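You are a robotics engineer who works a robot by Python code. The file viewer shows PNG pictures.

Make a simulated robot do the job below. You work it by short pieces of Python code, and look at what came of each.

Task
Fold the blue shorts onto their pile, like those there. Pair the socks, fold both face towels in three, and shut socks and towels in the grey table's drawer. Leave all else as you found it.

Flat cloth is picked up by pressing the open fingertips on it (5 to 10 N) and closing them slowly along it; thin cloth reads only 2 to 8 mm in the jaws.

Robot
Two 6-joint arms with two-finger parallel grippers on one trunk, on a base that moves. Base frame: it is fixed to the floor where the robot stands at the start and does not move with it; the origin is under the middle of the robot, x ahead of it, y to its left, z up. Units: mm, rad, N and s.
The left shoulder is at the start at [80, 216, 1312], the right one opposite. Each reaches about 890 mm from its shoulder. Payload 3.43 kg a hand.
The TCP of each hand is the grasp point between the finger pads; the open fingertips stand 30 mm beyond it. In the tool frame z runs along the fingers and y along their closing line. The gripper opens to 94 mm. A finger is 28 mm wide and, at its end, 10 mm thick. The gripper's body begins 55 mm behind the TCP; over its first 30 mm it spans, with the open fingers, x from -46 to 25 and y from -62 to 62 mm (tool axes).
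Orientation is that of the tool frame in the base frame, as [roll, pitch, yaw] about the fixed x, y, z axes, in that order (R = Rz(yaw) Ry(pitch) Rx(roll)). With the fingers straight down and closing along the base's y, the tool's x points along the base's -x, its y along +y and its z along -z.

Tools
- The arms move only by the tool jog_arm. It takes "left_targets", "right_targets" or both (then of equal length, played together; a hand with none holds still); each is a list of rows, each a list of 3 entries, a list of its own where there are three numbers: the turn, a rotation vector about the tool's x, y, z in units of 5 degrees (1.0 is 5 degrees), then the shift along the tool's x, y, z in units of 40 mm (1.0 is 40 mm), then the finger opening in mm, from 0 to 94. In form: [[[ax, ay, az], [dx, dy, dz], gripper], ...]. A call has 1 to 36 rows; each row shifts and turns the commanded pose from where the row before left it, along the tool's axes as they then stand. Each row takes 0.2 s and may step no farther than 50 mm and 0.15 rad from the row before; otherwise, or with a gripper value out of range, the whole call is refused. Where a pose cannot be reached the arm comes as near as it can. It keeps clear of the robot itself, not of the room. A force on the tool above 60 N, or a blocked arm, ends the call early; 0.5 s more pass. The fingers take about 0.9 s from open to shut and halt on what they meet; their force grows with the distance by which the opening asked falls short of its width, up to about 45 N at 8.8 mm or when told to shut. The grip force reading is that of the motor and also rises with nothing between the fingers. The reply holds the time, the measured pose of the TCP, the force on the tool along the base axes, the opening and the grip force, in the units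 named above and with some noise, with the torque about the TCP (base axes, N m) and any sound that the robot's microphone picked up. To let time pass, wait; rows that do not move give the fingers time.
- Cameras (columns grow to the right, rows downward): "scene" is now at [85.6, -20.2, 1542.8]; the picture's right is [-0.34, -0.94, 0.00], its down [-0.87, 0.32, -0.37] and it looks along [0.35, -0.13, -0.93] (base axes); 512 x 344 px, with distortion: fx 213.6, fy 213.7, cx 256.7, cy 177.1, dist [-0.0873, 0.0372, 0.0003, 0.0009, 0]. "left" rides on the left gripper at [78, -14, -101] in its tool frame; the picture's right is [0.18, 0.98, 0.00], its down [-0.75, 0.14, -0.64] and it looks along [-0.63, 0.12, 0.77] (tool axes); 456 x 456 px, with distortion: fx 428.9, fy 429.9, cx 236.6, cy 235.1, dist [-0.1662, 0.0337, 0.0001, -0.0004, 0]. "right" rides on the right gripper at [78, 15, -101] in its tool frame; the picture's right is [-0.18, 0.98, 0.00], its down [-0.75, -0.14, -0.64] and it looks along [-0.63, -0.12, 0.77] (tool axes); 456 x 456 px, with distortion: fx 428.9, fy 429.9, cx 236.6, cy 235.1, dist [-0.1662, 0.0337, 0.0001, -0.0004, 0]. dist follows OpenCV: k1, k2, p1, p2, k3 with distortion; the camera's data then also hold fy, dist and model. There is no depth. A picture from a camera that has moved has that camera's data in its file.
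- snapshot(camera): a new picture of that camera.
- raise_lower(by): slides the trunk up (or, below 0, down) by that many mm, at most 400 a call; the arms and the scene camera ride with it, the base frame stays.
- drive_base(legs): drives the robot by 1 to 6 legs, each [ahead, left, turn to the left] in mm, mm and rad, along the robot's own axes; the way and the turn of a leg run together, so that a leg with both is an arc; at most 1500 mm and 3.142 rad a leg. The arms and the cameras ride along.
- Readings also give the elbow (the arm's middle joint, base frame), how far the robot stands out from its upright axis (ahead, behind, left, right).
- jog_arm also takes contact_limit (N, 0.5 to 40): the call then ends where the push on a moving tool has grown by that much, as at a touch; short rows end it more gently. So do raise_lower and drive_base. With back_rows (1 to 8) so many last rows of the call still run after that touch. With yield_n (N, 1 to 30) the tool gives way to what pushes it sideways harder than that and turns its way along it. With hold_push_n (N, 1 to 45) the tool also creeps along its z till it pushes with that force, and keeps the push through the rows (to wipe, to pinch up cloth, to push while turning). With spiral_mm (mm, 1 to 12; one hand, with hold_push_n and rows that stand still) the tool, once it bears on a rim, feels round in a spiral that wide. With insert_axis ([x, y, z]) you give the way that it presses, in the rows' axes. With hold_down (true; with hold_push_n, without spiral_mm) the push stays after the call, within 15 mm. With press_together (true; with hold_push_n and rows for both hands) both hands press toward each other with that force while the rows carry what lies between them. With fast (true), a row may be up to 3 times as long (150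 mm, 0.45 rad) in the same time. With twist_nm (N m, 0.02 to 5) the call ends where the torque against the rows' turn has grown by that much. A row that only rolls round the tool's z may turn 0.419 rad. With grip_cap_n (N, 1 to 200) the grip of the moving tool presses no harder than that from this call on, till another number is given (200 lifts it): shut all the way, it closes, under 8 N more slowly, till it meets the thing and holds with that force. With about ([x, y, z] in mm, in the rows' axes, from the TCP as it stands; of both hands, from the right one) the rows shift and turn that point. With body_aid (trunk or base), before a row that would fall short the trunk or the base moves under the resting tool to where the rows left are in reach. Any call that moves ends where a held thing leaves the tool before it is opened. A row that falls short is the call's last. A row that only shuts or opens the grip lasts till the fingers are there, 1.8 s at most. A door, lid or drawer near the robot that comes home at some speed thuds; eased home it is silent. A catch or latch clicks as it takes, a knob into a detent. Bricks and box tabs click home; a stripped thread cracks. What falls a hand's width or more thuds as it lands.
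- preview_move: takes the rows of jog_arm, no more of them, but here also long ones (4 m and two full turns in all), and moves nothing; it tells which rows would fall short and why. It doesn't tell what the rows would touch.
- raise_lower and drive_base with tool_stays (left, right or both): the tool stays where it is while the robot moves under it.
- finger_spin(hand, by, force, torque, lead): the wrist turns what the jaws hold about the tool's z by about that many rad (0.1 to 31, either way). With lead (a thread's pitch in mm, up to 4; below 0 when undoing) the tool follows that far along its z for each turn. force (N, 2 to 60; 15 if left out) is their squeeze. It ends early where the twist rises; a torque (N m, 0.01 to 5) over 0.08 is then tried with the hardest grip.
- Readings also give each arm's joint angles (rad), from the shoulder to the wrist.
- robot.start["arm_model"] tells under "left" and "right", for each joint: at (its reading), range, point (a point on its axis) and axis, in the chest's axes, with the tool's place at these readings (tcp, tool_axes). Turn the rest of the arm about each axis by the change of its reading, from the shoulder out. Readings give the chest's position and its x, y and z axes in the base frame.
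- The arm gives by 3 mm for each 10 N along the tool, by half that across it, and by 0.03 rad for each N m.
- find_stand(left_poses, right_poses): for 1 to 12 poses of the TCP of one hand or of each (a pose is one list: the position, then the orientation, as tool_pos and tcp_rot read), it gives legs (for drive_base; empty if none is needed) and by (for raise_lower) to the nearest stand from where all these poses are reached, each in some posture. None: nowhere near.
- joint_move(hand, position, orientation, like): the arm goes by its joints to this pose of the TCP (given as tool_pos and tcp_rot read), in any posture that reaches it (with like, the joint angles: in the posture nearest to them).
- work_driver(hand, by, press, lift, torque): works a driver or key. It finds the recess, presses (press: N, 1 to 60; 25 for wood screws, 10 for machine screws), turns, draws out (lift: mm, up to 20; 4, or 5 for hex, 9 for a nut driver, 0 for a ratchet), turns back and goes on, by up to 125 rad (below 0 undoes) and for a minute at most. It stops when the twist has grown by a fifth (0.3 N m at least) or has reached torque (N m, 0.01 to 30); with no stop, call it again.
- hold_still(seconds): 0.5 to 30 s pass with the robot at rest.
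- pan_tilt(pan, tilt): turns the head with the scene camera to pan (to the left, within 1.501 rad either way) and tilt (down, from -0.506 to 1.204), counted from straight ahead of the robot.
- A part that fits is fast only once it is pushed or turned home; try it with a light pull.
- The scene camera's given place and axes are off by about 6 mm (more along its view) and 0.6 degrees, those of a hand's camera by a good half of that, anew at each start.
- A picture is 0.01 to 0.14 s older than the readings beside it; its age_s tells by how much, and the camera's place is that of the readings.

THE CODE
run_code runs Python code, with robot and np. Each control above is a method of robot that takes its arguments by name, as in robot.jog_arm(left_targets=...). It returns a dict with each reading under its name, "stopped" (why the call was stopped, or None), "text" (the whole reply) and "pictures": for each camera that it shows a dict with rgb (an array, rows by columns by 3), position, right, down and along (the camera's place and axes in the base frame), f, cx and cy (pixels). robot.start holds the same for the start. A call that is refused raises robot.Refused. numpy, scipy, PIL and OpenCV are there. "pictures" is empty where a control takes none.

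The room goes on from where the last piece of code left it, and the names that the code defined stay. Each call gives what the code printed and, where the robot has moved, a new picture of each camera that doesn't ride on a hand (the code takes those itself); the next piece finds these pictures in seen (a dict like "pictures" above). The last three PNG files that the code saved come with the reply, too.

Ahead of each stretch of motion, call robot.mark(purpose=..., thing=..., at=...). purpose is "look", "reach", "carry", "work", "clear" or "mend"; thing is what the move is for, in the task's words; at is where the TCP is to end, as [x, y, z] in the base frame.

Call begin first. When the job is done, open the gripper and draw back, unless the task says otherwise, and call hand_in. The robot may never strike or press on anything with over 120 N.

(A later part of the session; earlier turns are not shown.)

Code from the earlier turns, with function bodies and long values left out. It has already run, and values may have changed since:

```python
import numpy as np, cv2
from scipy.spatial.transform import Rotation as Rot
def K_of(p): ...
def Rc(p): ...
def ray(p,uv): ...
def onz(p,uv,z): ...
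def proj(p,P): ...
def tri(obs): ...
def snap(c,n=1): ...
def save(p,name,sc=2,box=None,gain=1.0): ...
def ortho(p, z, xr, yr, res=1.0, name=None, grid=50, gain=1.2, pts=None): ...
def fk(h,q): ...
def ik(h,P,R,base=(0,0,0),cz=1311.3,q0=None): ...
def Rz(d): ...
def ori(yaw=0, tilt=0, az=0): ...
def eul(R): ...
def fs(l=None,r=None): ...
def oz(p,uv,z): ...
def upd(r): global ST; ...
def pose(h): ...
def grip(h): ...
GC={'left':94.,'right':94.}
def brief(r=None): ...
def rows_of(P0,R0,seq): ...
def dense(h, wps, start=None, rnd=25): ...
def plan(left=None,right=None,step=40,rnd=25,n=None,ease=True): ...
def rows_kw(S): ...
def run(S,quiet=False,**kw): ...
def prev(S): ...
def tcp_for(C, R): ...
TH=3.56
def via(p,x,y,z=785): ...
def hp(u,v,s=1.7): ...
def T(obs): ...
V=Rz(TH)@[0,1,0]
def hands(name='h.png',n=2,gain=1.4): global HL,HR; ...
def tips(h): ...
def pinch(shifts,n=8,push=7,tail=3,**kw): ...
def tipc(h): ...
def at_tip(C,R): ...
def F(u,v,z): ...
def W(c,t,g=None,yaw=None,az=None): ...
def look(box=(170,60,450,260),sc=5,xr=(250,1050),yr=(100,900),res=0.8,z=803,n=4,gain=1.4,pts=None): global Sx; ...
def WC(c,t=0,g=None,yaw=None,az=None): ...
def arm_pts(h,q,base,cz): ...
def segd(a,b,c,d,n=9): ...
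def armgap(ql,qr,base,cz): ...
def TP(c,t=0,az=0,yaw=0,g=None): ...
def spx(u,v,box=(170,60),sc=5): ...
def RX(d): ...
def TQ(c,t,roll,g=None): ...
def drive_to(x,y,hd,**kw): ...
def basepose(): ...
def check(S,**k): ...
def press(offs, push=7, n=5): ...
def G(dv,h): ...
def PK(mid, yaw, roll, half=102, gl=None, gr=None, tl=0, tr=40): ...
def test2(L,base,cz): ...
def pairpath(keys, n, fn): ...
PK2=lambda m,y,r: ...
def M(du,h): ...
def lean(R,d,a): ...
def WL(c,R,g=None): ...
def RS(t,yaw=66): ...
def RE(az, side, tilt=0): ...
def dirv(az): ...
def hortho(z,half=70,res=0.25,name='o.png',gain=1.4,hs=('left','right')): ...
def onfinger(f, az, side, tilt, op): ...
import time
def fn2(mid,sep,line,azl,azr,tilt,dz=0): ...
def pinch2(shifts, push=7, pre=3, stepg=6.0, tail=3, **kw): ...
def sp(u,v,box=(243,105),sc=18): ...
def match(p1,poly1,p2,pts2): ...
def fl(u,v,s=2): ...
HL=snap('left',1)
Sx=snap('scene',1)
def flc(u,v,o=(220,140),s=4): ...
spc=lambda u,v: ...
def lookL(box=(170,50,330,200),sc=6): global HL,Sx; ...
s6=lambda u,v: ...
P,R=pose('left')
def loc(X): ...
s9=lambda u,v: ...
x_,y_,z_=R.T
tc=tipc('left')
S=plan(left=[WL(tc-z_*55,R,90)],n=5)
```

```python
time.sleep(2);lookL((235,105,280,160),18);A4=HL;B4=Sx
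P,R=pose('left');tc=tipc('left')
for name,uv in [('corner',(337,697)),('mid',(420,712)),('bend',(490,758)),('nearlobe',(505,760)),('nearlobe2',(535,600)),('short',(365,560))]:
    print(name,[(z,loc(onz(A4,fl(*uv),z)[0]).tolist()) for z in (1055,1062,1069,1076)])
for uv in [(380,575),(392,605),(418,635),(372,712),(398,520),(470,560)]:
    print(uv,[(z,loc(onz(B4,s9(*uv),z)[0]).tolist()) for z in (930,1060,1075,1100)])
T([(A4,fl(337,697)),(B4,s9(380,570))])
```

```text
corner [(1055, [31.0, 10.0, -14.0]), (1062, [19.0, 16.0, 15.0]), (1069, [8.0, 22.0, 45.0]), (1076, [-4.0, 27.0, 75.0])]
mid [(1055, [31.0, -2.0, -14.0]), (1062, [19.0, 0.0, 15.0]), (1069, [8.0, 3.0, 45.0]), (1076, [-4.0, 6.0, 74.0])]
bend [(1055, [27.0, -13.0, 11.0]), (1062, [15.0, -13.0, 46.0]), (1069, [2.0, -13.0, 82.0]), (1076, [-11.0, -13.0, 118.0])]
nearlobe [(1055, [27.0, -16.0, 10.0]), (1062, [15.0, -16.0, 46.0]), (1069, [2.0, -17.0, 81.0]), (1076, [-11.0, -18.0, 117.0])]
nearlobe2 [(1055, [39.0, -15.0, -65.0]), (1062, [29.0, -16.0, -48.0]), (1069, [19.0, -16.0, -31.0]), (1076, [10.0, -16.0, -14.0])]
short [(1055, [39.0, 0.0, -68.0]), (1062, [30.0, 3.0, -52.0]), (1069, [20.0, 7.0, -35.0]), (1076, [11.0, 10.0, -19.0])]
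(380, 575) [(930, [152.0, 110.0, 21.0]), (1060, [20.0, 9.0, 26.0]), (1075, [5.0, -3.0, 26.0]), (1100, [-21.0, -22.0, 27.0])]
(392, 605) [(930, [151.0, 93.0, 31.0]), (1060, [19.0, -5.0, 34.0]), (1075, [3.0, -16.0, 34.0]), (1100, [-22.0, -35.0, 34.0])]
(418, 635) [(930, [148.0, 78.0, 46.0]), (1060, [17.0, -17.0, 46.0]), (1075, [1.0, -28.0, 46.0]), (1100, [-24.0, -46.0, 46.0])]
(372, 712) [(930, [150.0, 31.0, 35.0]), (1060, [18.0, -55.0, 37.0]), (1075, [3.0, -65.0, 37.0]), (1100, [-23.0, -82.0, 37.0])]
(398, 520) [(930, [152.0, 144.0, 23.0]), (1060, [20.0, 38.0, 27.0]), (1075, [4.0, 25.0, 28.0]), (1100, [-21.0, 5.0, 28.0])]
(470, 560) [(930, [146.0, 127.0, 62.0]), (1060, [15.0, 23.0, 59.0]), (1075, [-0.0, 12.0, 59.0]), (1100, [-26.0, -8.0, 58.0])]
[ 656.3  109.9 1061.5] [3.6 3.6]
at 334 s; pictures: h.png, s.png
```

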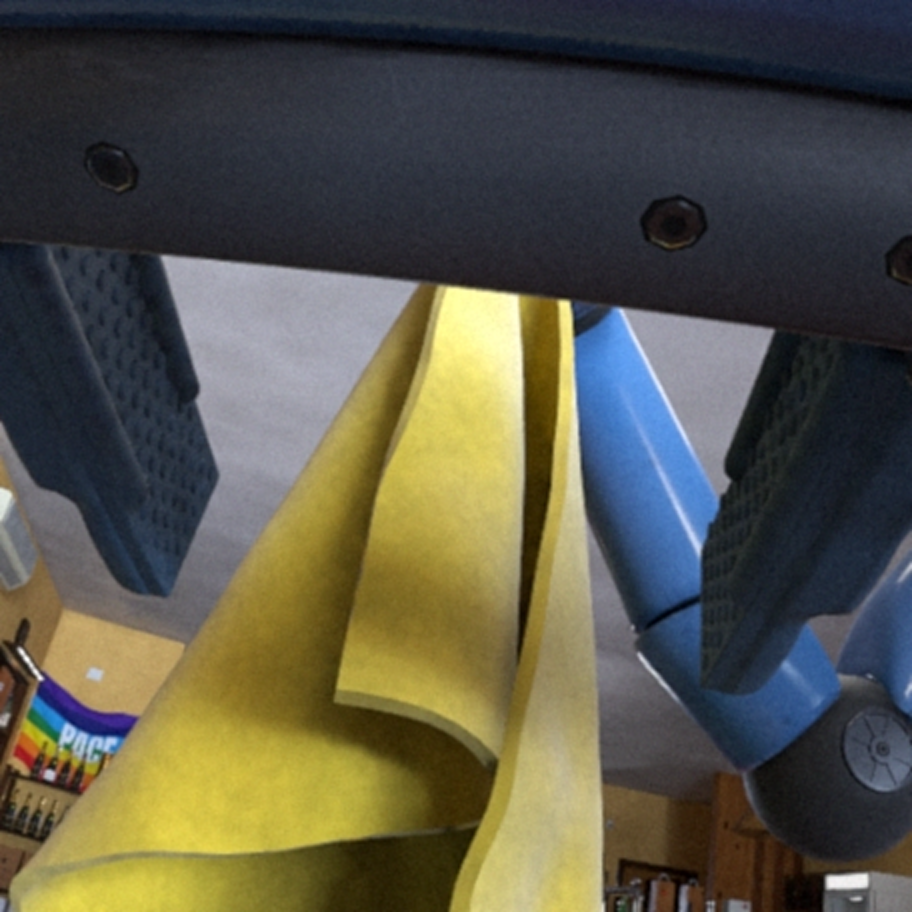

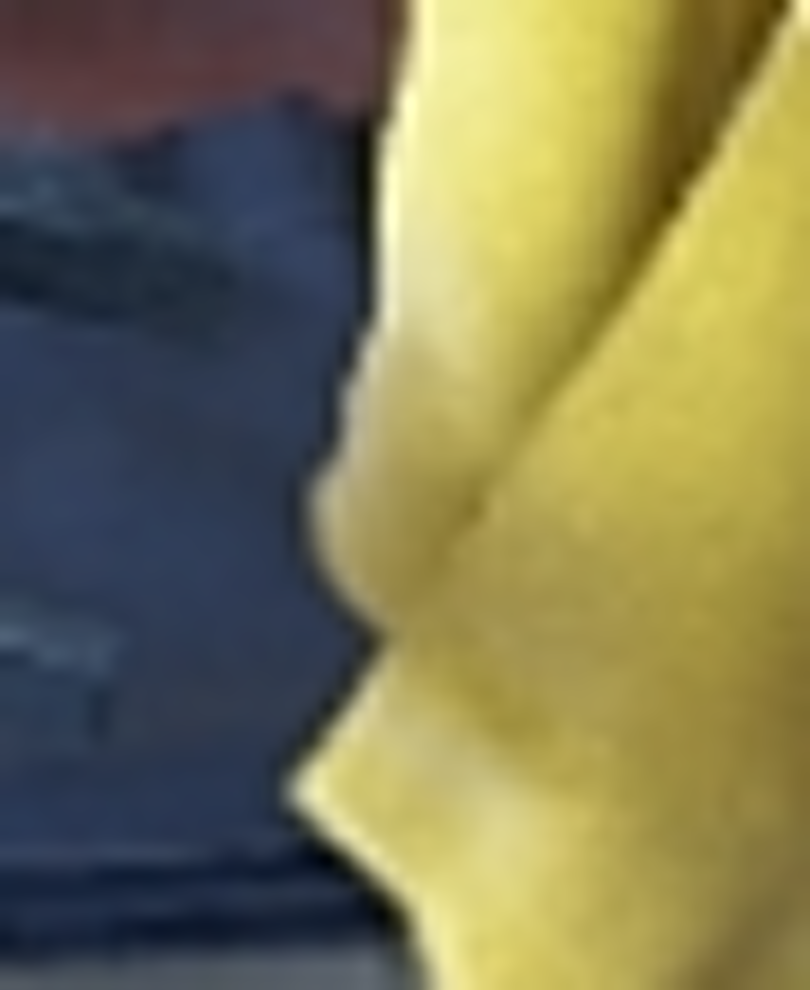

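```python
Rl=ori(-111,81,-111);x_,y_,z_=Rl.T
tgt=np.array([645,110,1081.])+z_*19+y_*5
S=plan(left=[WL(tgt-z_*22,Rl,60),WL(tgt,Rl,56)],step=14,rnd=6)
ok,qs=check(S);prev(S)
if ok:
    robot.mark(purpose='reach',thing='yellow face towel',at=[float(v) for v in S['left'][-1][0]])
    r=run(S);lookL((210,70,310,170),9)
```

```text
left n 6 maxerr 0.0 @ 3 low elbow [ 391.  341. 1164.] maxdq 0.09 qend [-0.1   0.76  0.    0.7   1.37 -1.87 -1.75]
every row is in reach
t=335.1 stop=None base=[72.9, 109.0, 0.063] cz=1426.7
 left: [653.6, 118.1, 1083.1] z=[-0.36 -0.92 -0.16] F=[-0.7, 1.0, -0.5] w=56.3 g=0.1 elb=[417.0, 319.9, 1191.0]
 right: [644.1, 19.9, 1328.1] z=[ 0.4   0.85 -0.34] F=[-0.6, -0.6, -0.8] w=7.0 g=19.1 elb=[382.0, -130.0, 1135.0] left joints allow a turn about the tool's z of: [1.222, -4.712]
at 336 s; pictures: scene, h.png, s.png
```

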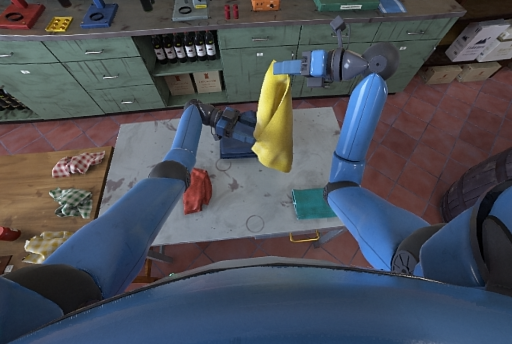

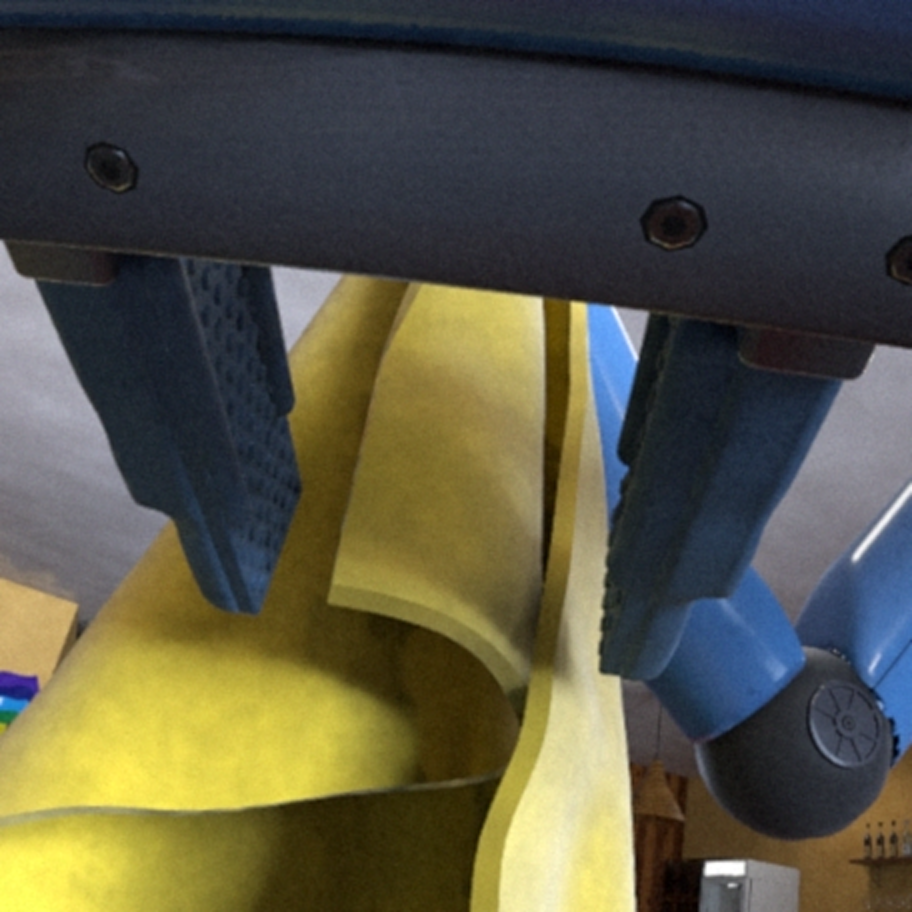

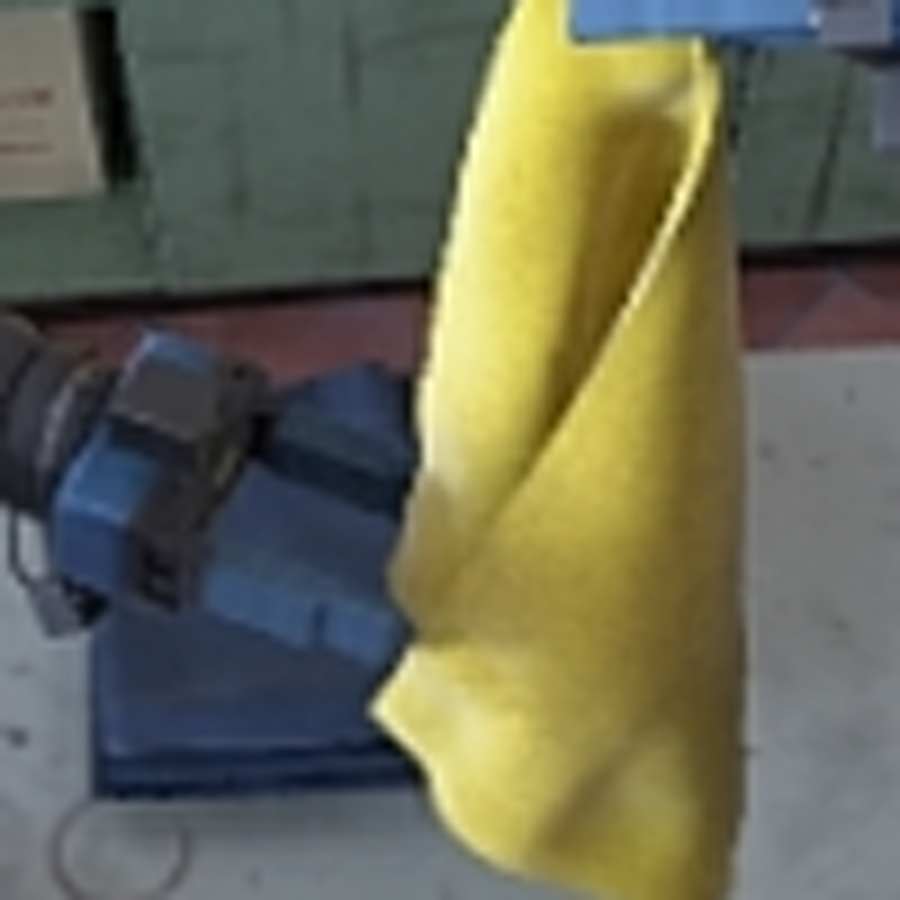

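```python
A5_=HL
P,R=pose('left');tc=tipc('left')
X=T([(A4,fl(337,697)),(A5_,fl(330,598))]);print(loc(X))
for name,uv in [('corner',(330,598)),('mid',(430,618)),('bend',(515,690)),('nearlobe',(540,690)),('nearlobe2',(560,520))]:
    print(name,[(z,loc(onz(A5_,fl(*uv),z)[0]).tolist()) for z in (1055,1062,1069,1076,1090)])
print('near lobe edge')
pts=[fl(*a) for a in [(565,480),(550,600),(538,700),(510,790),(488,880)]]
P1=np.array([s9(*a) for a in [(640,290),(570,410),(490,525),(420,635),(372,712)]]);t=np.linspace(0,4,150);C=np.c_[np.interp(t,range(5),P1[:,0]),np.interp(t,range(5),P1[:,1])]
for q in pts:
    best=min((tri([(Sx,tuple(c)),(A5_,q)]) for c in C),key=lambda a:np.sum(a[1]));print(np.round(best[0]),loc(best[0]),np.round(best[1],1))
```

```text
[ 658.4   78.  1071.8] [1.4 1.4]
[ 6. 19.  7.]
corner [(1055, [30.0, 8.0, -42.0]), (1062, [20.0, 13.0, -23.0]), (1069, [10.0, 18.0, -4.0]), (1076, [0.0, 22.0, 15.0]), (1090, [-20.0, 32.0, 54.0])]
mid [(1055, [30.0, -4.0, -41.0]), (1062, [20.0, -2.0, -22.0]), (1069, [10.0, 0.0, -2.0]), (1076, [-0.0, 2.0, 17.0]), (1090, [-20.0, 7.0, 56.0])]
bend [(1055, [26.0, -16.0, -16.0]), (1062, [15.0, -16.0, 9.0]), (1069, [4.0, -16.0, 34.0]), (1076, [-7.0, -16.0, 58.0]), (1090, [-29.0, -17.0, 108.0])]
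nearlobe [(1055, [27.0, -19.0, -18.0]), (1062, [16.0, -20.0, 6.0]), (1069, [5.0, -21.0, 31.0]), (1076, [-6.0, -22.0, 55.0]), (1090, [-28.0, -24.0, 103.0])]
nearlobe2 [(1055, [35.0, -17.0, -72.0]), (1062, [26.0, -17.0, -59.0]), (1069, [17.0, -18.0, -46.0]), (1076, [8.0, -18.0, -33.0]), (1090, [-11.0, -19.0, -7.0])]
near lobe edge
[ 615.   76. 1115.] [-39. -20.  18.] [0.2 0.2]
[ 620.   87. 1082.] [ -5. -20.  11.] [0.2 0.2]
[ 623.   94. 1060.] [ 17. -20.   7.] [0.1 0.1]
[ 627.   98. 1044.] [ 35. -17.   4.] [0.2 0.2]
[ 630.  102. 1030.] [ 49. -16.   2.] [0.1 0.1]
at 336 s; pictures: none, as the robot has not moved
```

```python
x_,y_,z_=R.T
S={'left':[WL(tc+y_*2.2*i+z_*min(i,2)*1.5,R,g) for i,g in enumerate([46,34,22,11,0],1)]}
robot.mark(purpose='reach',thing='yellow face towel',at=[float(v) for v in S['left'][-1][0]])
r=run(S);lookL((210,70,310,170),9)
```

```text
t=337.1 stop=None base=[72.9, 109.0, 0.063] cz=1426.7
 left: [662.9, 111.6, 1081.9] z=[-0.36 -0.92 -0.15] F=[-1.6, 2.7, -0.2] w=3.2 g=19.8 elb=[431.0, 316.0, 1210.0]
 right: [644.5, 19.9, 1327.9] z=[ 0.4   0.85 -0.34] F=[-0.5, -0.6, -0.7] w=7.0 g=19.0 elb=[382.0, -130.0, 1135.0] left joints allow a turn about the tool's z of: [1.047, -4.712]
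at 337 s; pictures: scene, h.png, s.png
```

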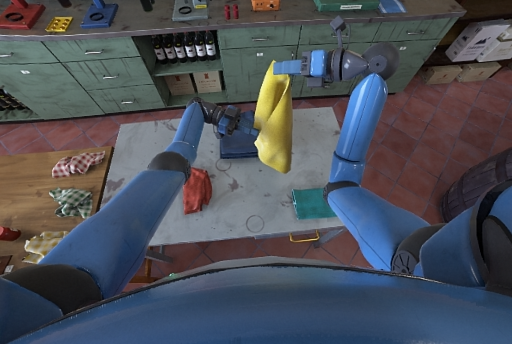

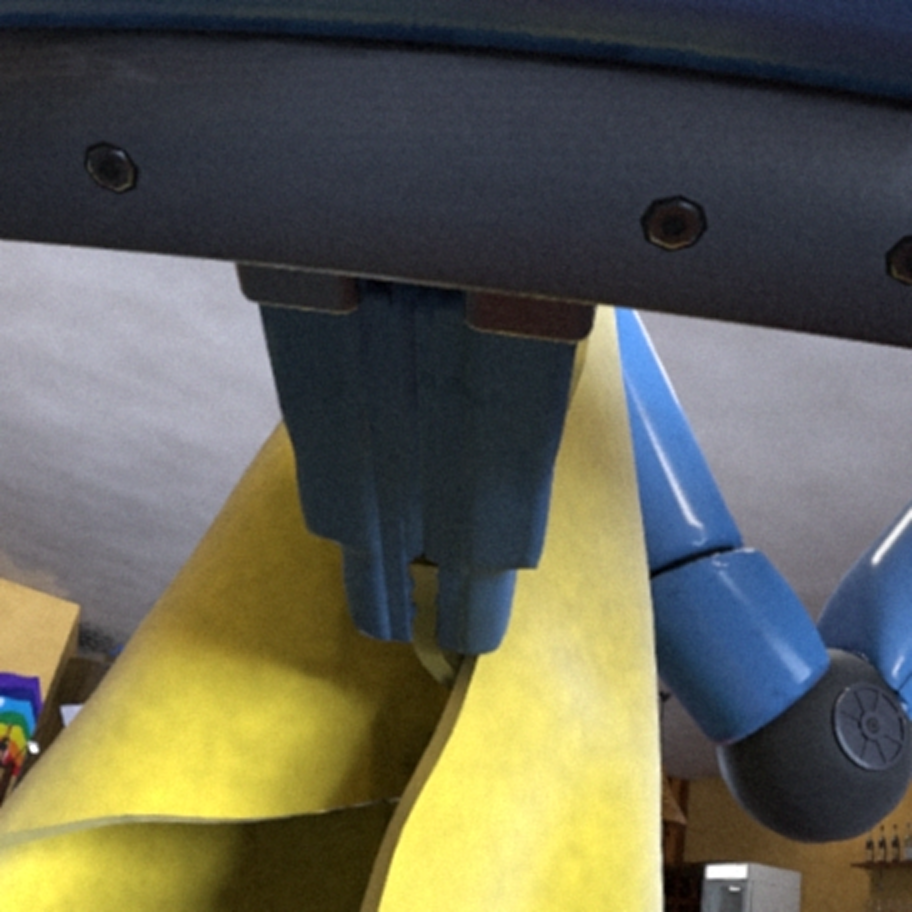

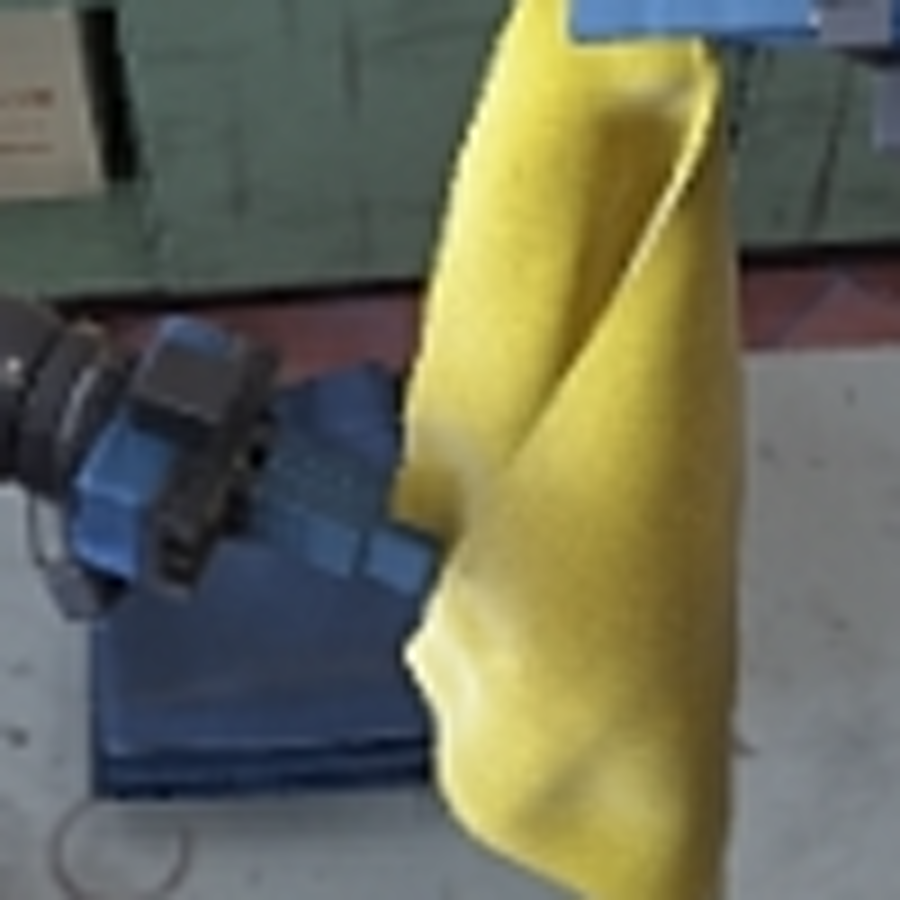

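```python
from scipy.spatial.transform import Slerp
from scipy.interpolate import PchipInterpolator
def RRy(phi,az=20):
    z=dirv(az+TH);x=dirv(az+TH-90);Rh=np.c_[x,np.cross(z,x),z]
    return Rot.from_rotvec(V*np.radians(phi)).as_matrix()@Rh
def RLy(tilt,inw=10):
    return Rot.from_rotvec(V*np.radians(-tilt)).as_matrix()@lean(RE(TH,'left'),-V,inw)
def anch(h,tip,R): return tip-14*R[:,0]-(22*R[:,2] if h=='left' else 0)
def keypath(KL,KR,n,ts=None):
    m=len(KL)
    if ts is None:
        d=[max(np.linalg.norm(np.array(K[i+1][0])-K[i][0])+150*Rot.from_matrix(K[i][1].T@K[i+1][1]).magnitude() for K in (KL,KR)) for i in range(m-1)]
        ts=np.r_[0,np.cumsum(d)];ts/=ts[-1]
    v=np.minimum(1,np.minimum(np.arange(1,n+1),np.arange(n,0,-1))/2.0);t=np.minimum(1,np.cumsum(v)/v.sum());S={}
    for h,K in(('left',KL),('right',KR)):
        f=PchipInterpolator(ts,np.array([k[0] for k in K],float));sl=Slerp(ts,Rot.from_matrix([k[1] for k in K]))
        S[h]=[WL(f(a),sl(a).as_matrix(),GC[h]) for a in t]
    return S
def spans(S): return [round(np.linalg.norm(anch('left',l[0]+30*l[1][:,2],l[1])-anch('right',r[0]+30*r[1][:,2],r[1]))) for l,r in zip(S['left'],S['right'])]
def mixR(A,B,t): return A@Rot.from_rotvec(t*Rot.from_matrix(A.T@B).as_rotvec()).as_matrix()
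Rl0,Rr0=pose('left')[1],pose('right')[1];Rl1,Rr1=RLy(52),RRy(32)
KL=[(tipc('left'),Rl0),([648,165,1130],mixR(Rl0,Rl1,.3)),([648,228,1195],mixR(Rl0,Rl1,.68)),([645,250,1222],Rl1)]
KR=[(tipc('right'),Rr0),([662,20,1312],mixR(Rr0,Rr1,.3)),([676,5,1265],mixR(Rr0,Rr1,.68)),([684,25,1182],Rr1)]
S=keypath(KL,KR,20)
print(np.linalg.norm(anch('left',tipc('left'),Rl0)-anch('right',tipc('right'),Rr0)),spans(S))
ok,qs=check(S);print(armgap(qs['left'],qs['right'],basepose(),1427));prev(S)
```

```text
220.7487464981305 [219, 216, 215, 214, 214, 215, 215, 216, 216, 216, 217, 218, 220, 220, 220, 219, 217, 216, 215, 214]
left n 20 maxerr 0.0 @ 2 low elbow [ 289.  307. 1096.] maxdq 0.21 qend [-0.22  0.33  0.    2.36 -0.   -1.77 -1.44]
right n 20 maxerr 0.0 @ 0 low elbow [ 272.  -89. 1078.] maxdq 0.08 qend [-0.04  0.19  0.    2.26  0.32 -1.44 -1.6 ]
276.22814354315517
every row is in reach
at 339 s; pictures: scene
```

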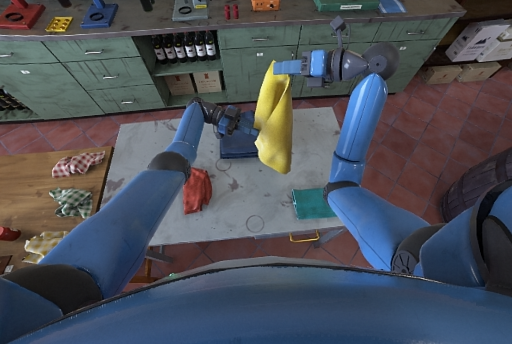

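```python
robot.mark(purpose='work',thing='yellow face towel',at=[float(v) for v in S['left'][-1][0]])
r=run(S);time.sleep(2)
```

```text
t=343.2 stop=None base=[72.9, 109.0, 0.063] cz=1426.7
 left: [620.7, 253.5, 1240.4] z=[ 0.79 -0.12 -0.6 ] F=[1.0, 2.7, -1.5] w=3.0 g=19.7 elb=[288.0, 307.0, 1095.0]
 right: [659.9, 13.3, 1196.7] z=[ 0.77  0.39 -0.5 ] F=[0.9, 0.9, 1.6] w=7.0 g=18.7 elb=[272.0, -89.0, 1078.0] left joints allow a turn about the tool's z of: [1.571, -4.363] right joints allow a turn about the tool's z of: [4.538, -1.396]
at 343 s; pictures: scene
```

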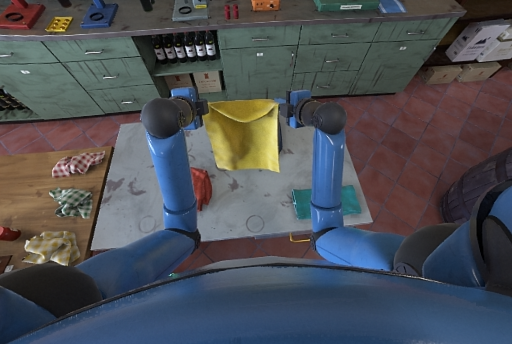

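```python
time.sleep(2)
look((160,50,350,220),5,(330,900),(-150,400),0.8,803,2,1.1)
hands(gain=1.0)
```

```text
at 346 s; pictures: s.png, o.png, h.png
```

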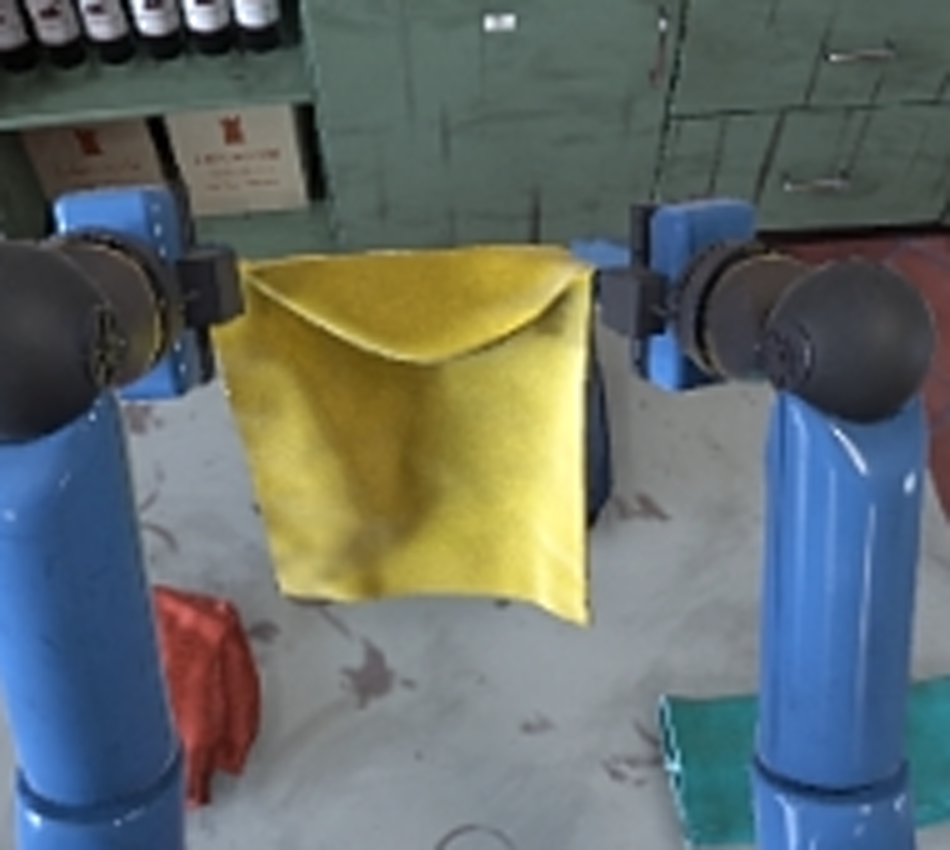

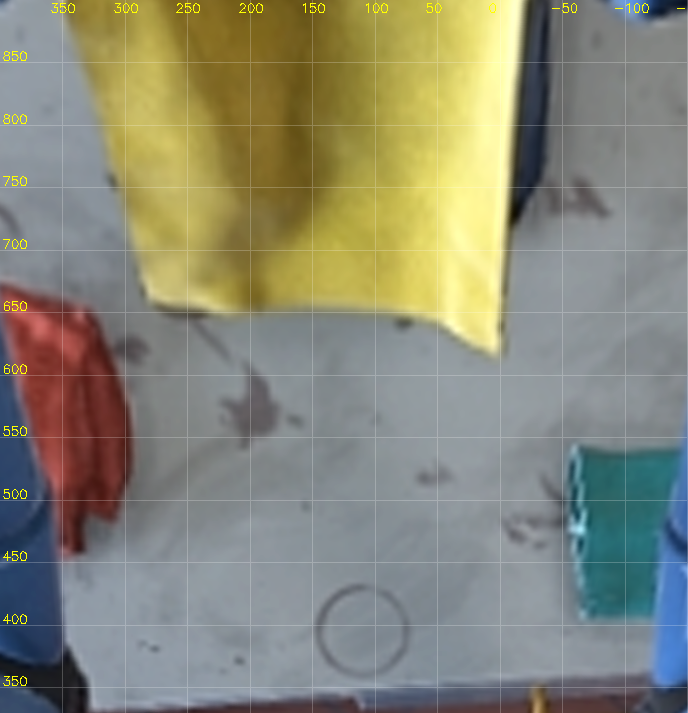

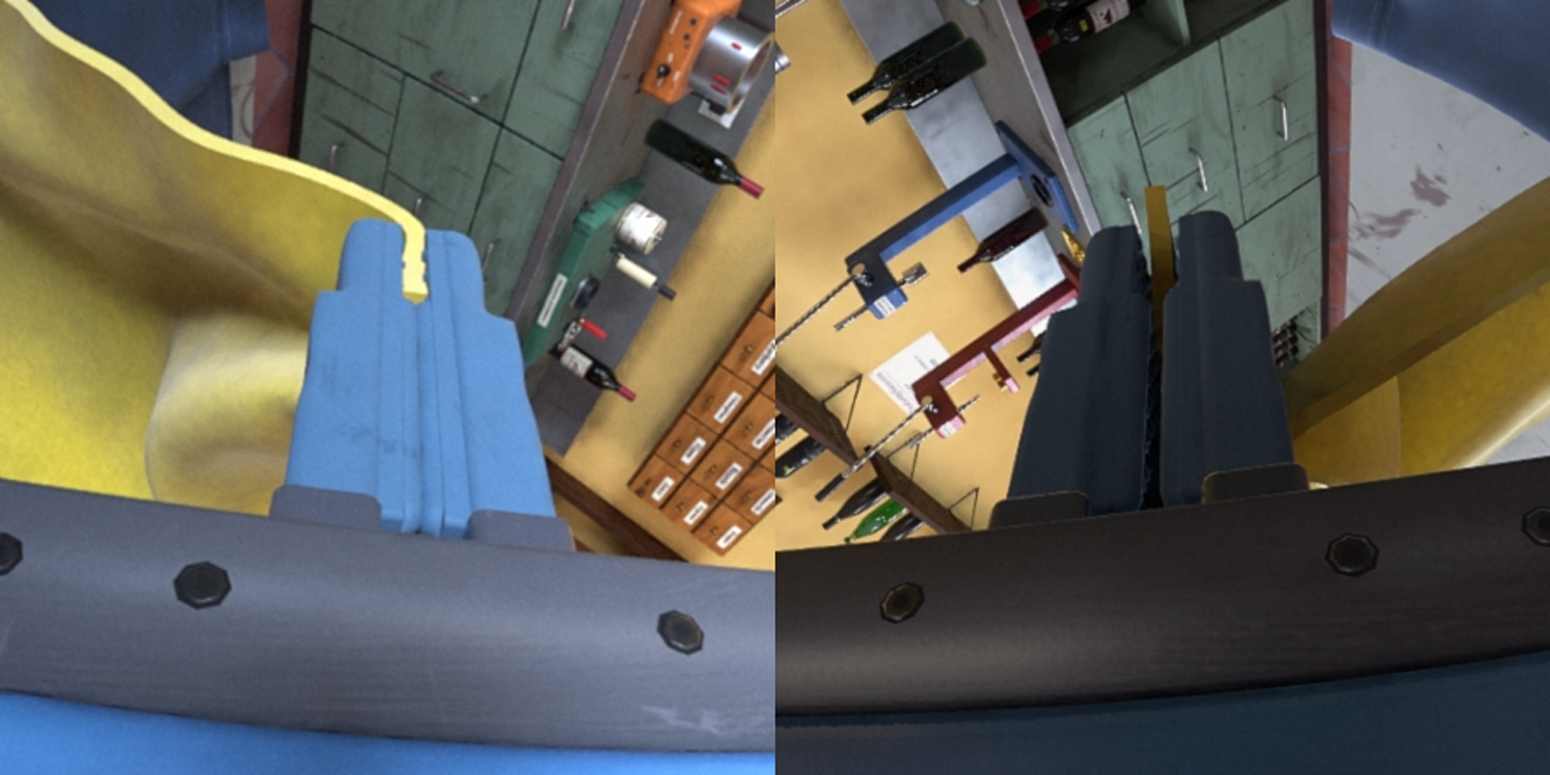

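```python
cl,cr=tipc('left'),tipc('right');print(cl,cr)
off=cr-cl
def P2(u,z,v=0):   # left tip, in table terms
    return np.array([u,240+(u-650)*np.tan(np.radians(TH))+v,z])
Ls=[cl,P2(692,1212),P2(680,1178),P2(600,1095),P2(490,985),P2(420,922),P2(388,900)]
tl=[52,52,50,42,30,20,14];ph=[32,32,33,36,41,45,47]
offs=[off,off+[0,-2,0],off+[0,-2,0],off+[2,-2,0],off+[6,-2,2],off+[10,-2,4],off+[12,-2,6]]
KL=[(p,RLy(t)) for p,t in zip(Ls,tl)];KR=[(p+o,RRy(f)) for p,o,f in zip(Ls,offs,ph)]
KL[0]=(cl,pose('left')[1]);KR[0]=(cr,pose('right')[1])
S=keypath(KL,KR,24);print(spans(S))
ok,qs=check(S);print(armgap(qs['left'],qs['right'],basepose(),1427));prev(S)
```

```text
[ 644.38069625  249.77136446 1222.36331788] [ 683.01153598   25.0932459  1181.64090787]
[215, 216, 216, 216, 216, 216, 216, 216, 217, 217, 217, 217, 217, 217, 217, 217, 217, 217, 217, 217, 217, 217, 217, 217]
left n 24 maxerr 0.0 @ 0 low elbow [ 140.  331. 1063.] maxdq 0.09 qend [-0.42 -0.42  0.    2.24  0.06 -1.53 -1.17]
right n 24 maxerr 0.0 @ 22 low elbow [ 161.  -99. 1063.] maxdq 0.09 qend [ 0.01 -0.62  0.    2.04  0.54 -0.75 -1.99]
279.2162611104785
every row is in reach
at 346 s; pictures: scene
```

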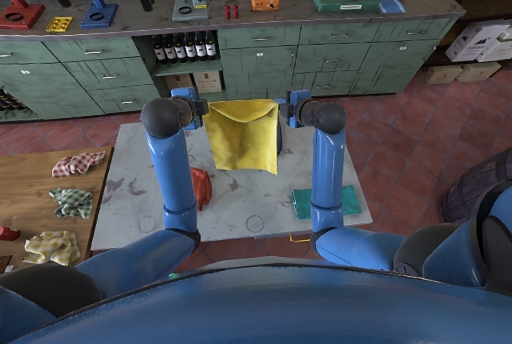

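```python
Ls=[cl,P2(700,1214),P2(690,1190),P2(648,1168),P2(575,1095),P2(470,988),P2(402,924),P2(372,902)]
tl=[52,52,51,49,42,30,20,14];ph=[32,32,32,33,36,41,45,47]
offs=[off,off+[0,-2,0],off+[0,-2,0],off+[0,-2,0],off+[2,-2,0],off+[6,-2,2],off+[10,-2,4],off+[12,-2,6]]
KL=[(p,RLy(t)) for p,t in zip(Ls,tl)];KR=[(p+o,RRy(f)) for p,o,f in zip(Ls,offs,ph)]
KL[0]=(cl,pose('left')[1]);KR[0]=(cr,pose('right')[1])
S=keypath(KL,KR,26)
ok,qs=check(S);prev(S)
if ok:
    robot.mark(purpose='work',thing='yellow face towel',at=[float(v) for v in S['left'][-1][0]])
    r=run(S)
    look((170,110,340,260),5,(300,800),(-150,400),0.7,804,4,1.0)
    hands(gain=1.0);print(tipc('left'),tipc('right'))
```

```text
left n 26 maxerr 0.0 @ 2 low elbow [ 147.  329. 1063.] maxdq 0.1 qend [-0.45 -0.46  0.    2.28  0.05 -1.52 -1.14]
right n 26 maxerr 0.0 @ 18 low elbow [ 167.  -99. 1063.] maxdq 0.09 qend [ 0.01 -0.67  0.    2.07  0.55 -0.73 -2.01]
every row is in reach
t=352.1 stop=None base=[72.9, 109.0, 0.063] cz=1426.7
 left: [364.4, 227.5, 931.2] z=[ 0.25 -0.16 -0.96] F=[-1.1, 0.4, 0.4] w=3.0 g=19.7 elb=[20.0, 380.0, 1086.0]
 right: [404.1, -15.9, 888.4] z=[ 0.62  0.38 -0.68] F=[-0.1, 2.1, 0.5] w=7.0 g=18.5 elb=[-30.0, -109.0, 1120.0] left joints allow a turn about the tool's z of: [1.745, -4.014] right joints allow a turn about the tool's z of: [4.887, -0.873]
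[371.83519082 222.73517451 902.52920692] [422.7471321   -4.48909437 867.85551906]
at 352 s; pictures: scene, s.png, o.png, h.png
```

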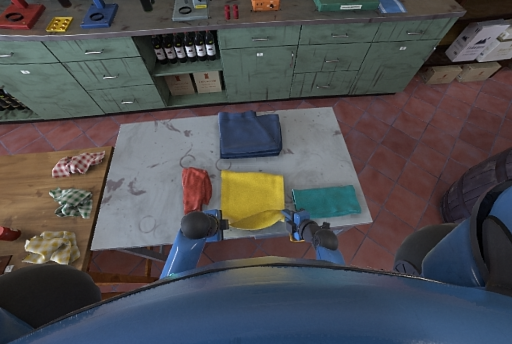

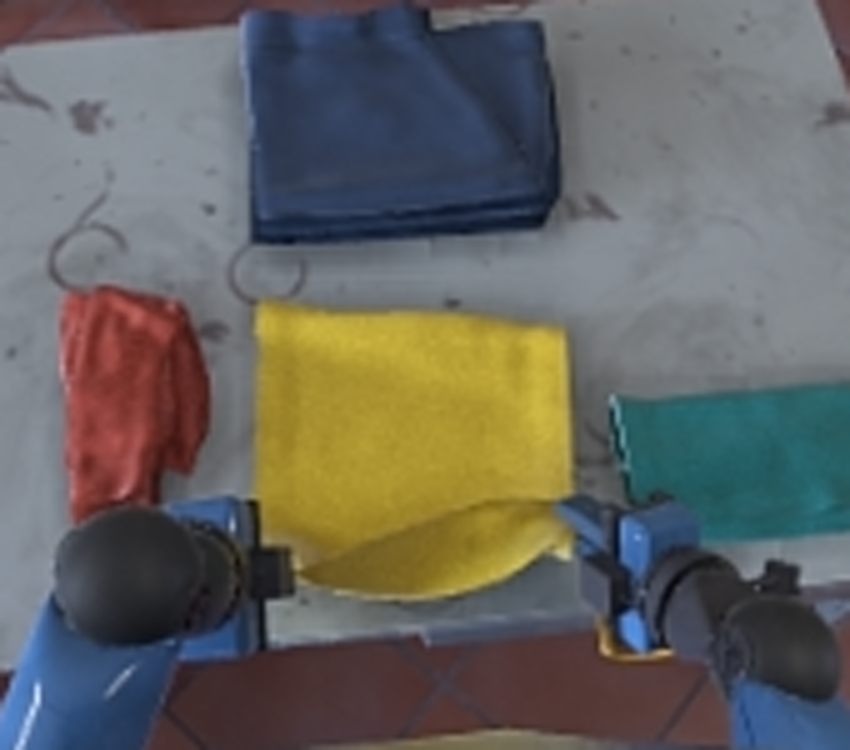

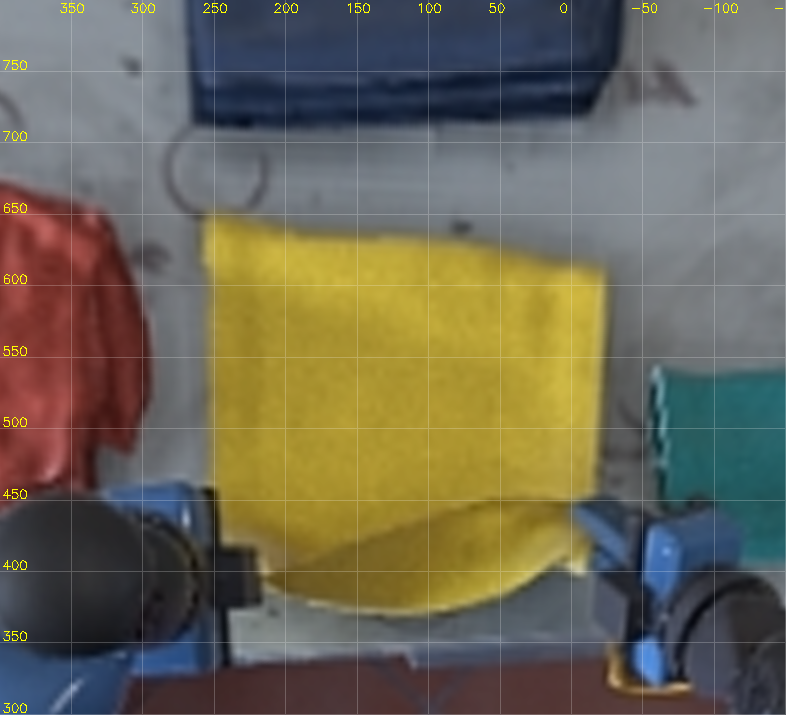

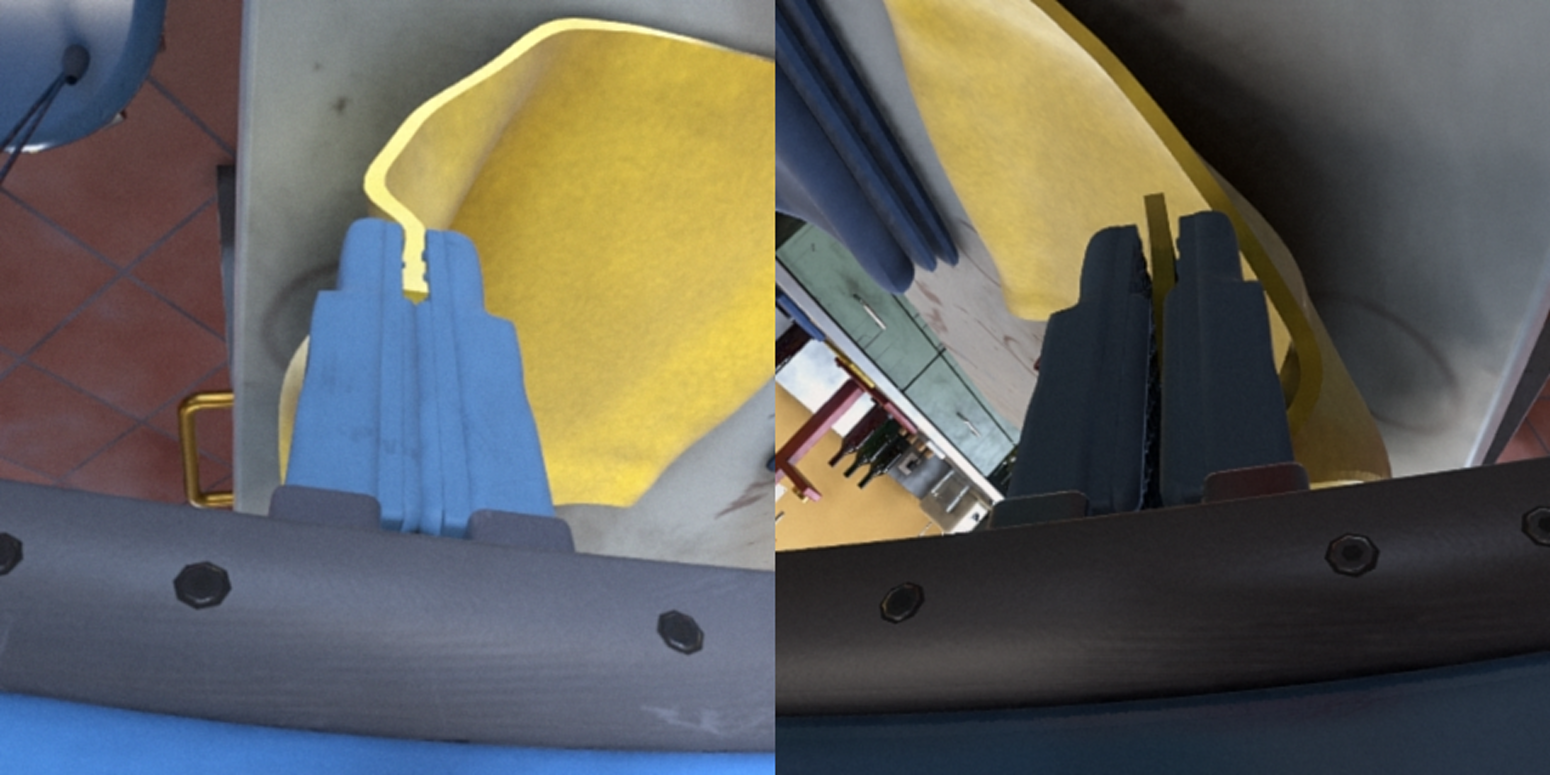

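```python
HL=snap('left',8);HR=snap('right',8)
a=cv2.resize(HL['rgb'][190:330,316:456],None,fx=6,fy=6,interpolation=cv2.INTER_CUBIC)
b_=cv2.resize(HR['rgb'][0:210,40:200],None,fx=4,fy=4,interpolation=cv2.INTER_CUBIC)
cv2.imwrite('h.png',np.hstack([a,b_]).clip(0,255).astype(np.uint8)[:,:,::-1])
Sx=snap('scene',12);save(Sx,'s.png',12,(212,162,296,238),gain=1.0)
ortho(HL,804,(340,700),(-60,300),0.45,'o.png',grid=20,gain=1.0)
```

```text
at 352 s; pictures: h.png, s.png, o.png
```

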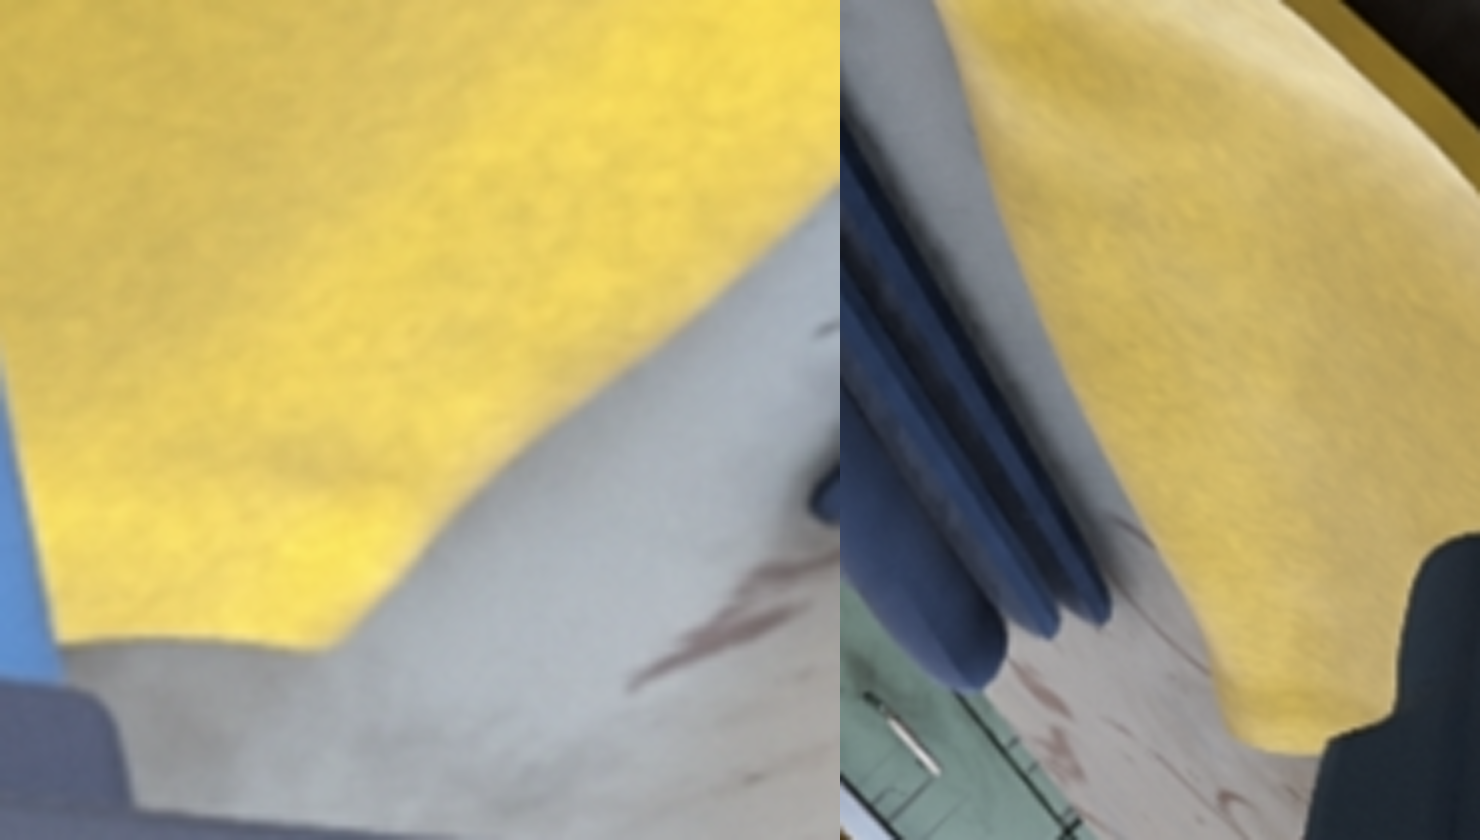

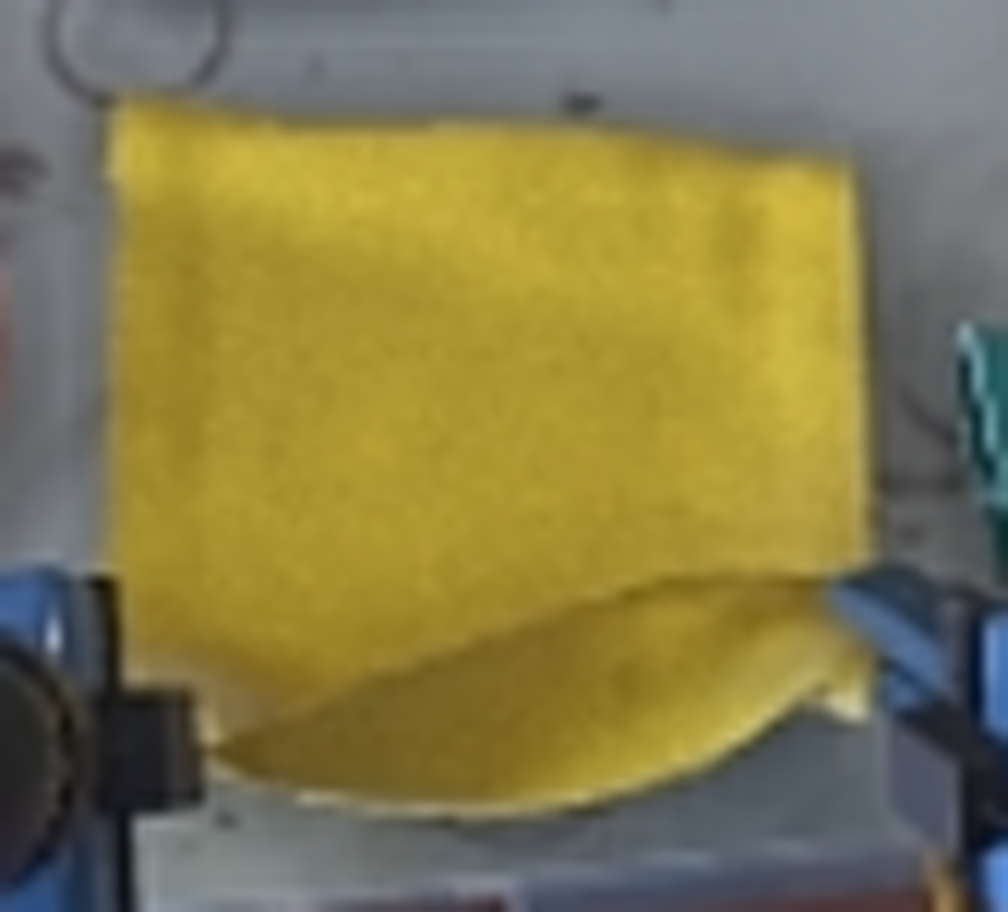

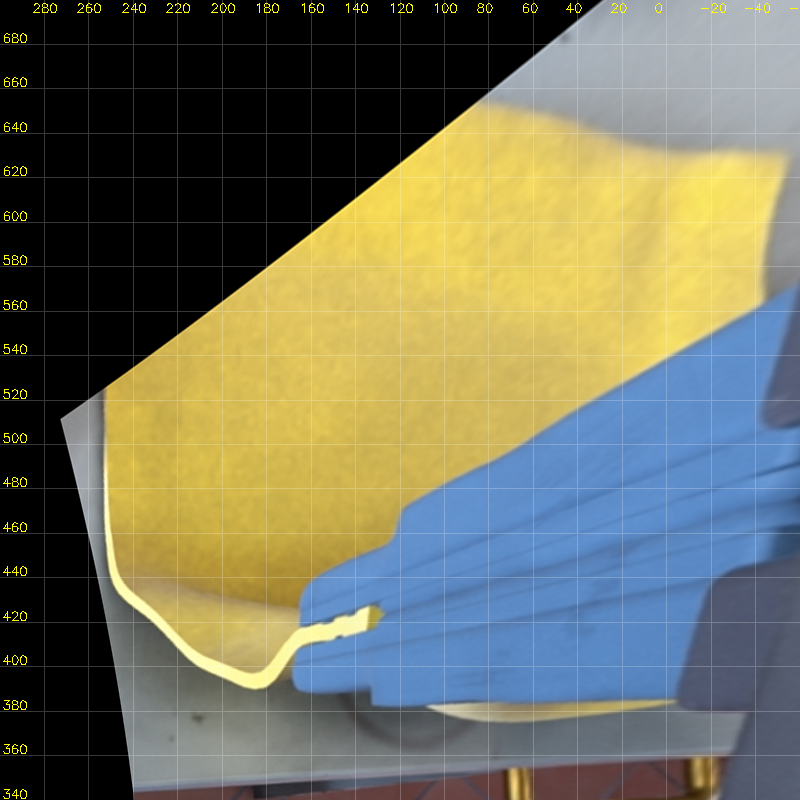

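```python
cl,cr=tipc('left'),tipc('right')
off2=off+[4,-3,4]
Ls=[cl,P2(470,1000),P2(590,1130),P2(665,1225),P2(690,1262)]
tl=[14,31,44,54,57];ph=[47,41,35,30,27]
offs=[cr-cl,off+[6,-2,2],off+[4,-2,2],off2,off2]
KL=[(p,RLy(t)) for p,t in zip(Ls,tl)];KR=[(p+o,RRy(f)) for p,o,f in zip(Ls,offs,ph)]
KL[0]=(cl,pose('left')[1]);KR[0]=(cr,pose('right')[1])
S=keypath(KL,KR,18);print(spans(S))
ok,qs=check(S);prev(S)
if ok:
    robot.mark(purpose='mend',thing='yellow face towel',at=[float(v) for v in S['left'][-1][0]])
    r=run(S);time.sleep(2)
```

```text
[217, 217, 217, 217, 217, 217, 217, 217, 217, 217, 217, 217, 217, 217, 217, 217, 217, 217]
left n 18 maxerr 0.0 @ 4 low elbow [ 141.  331. 1063.] maxdq 0.07 qend [-0.23  0.45  0.    2.25 -0.02 -1.7  -1.45]
right n 18 maxerr 0.0 @ 2 low elbow [ 157. -100. 1063.] maxdq 0.07 qend [ 0.    0.33  0.    2.15  0.36 -1.4  -1.64]
every row is in reach
t=356.2 stop=None base=[73.0, 109.0, 0.063] cz=1426.7
 left: [665.4, 246.7, 1277.9] z=[ 0.83 -0.13 -0.54] F=[-1.2, 0.0, -0.1] w=3.0 g=19.4 elb=[327.0, 300.0, 1116.0]
 right: [709.4, 3.7, 1237.3] z=[ 0.81  0.39 -0.43] F=[0.0, 1.6, 1.4] w=7.0 g=18.1 elb=[320.0, -90.0, 1097.0] left joints allow a turn about the tool's z of: [1.571, -4.363] right joints allow a turn about the tool's z of: [4.538, -1.222]
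at 356 s; pictures: scene
```

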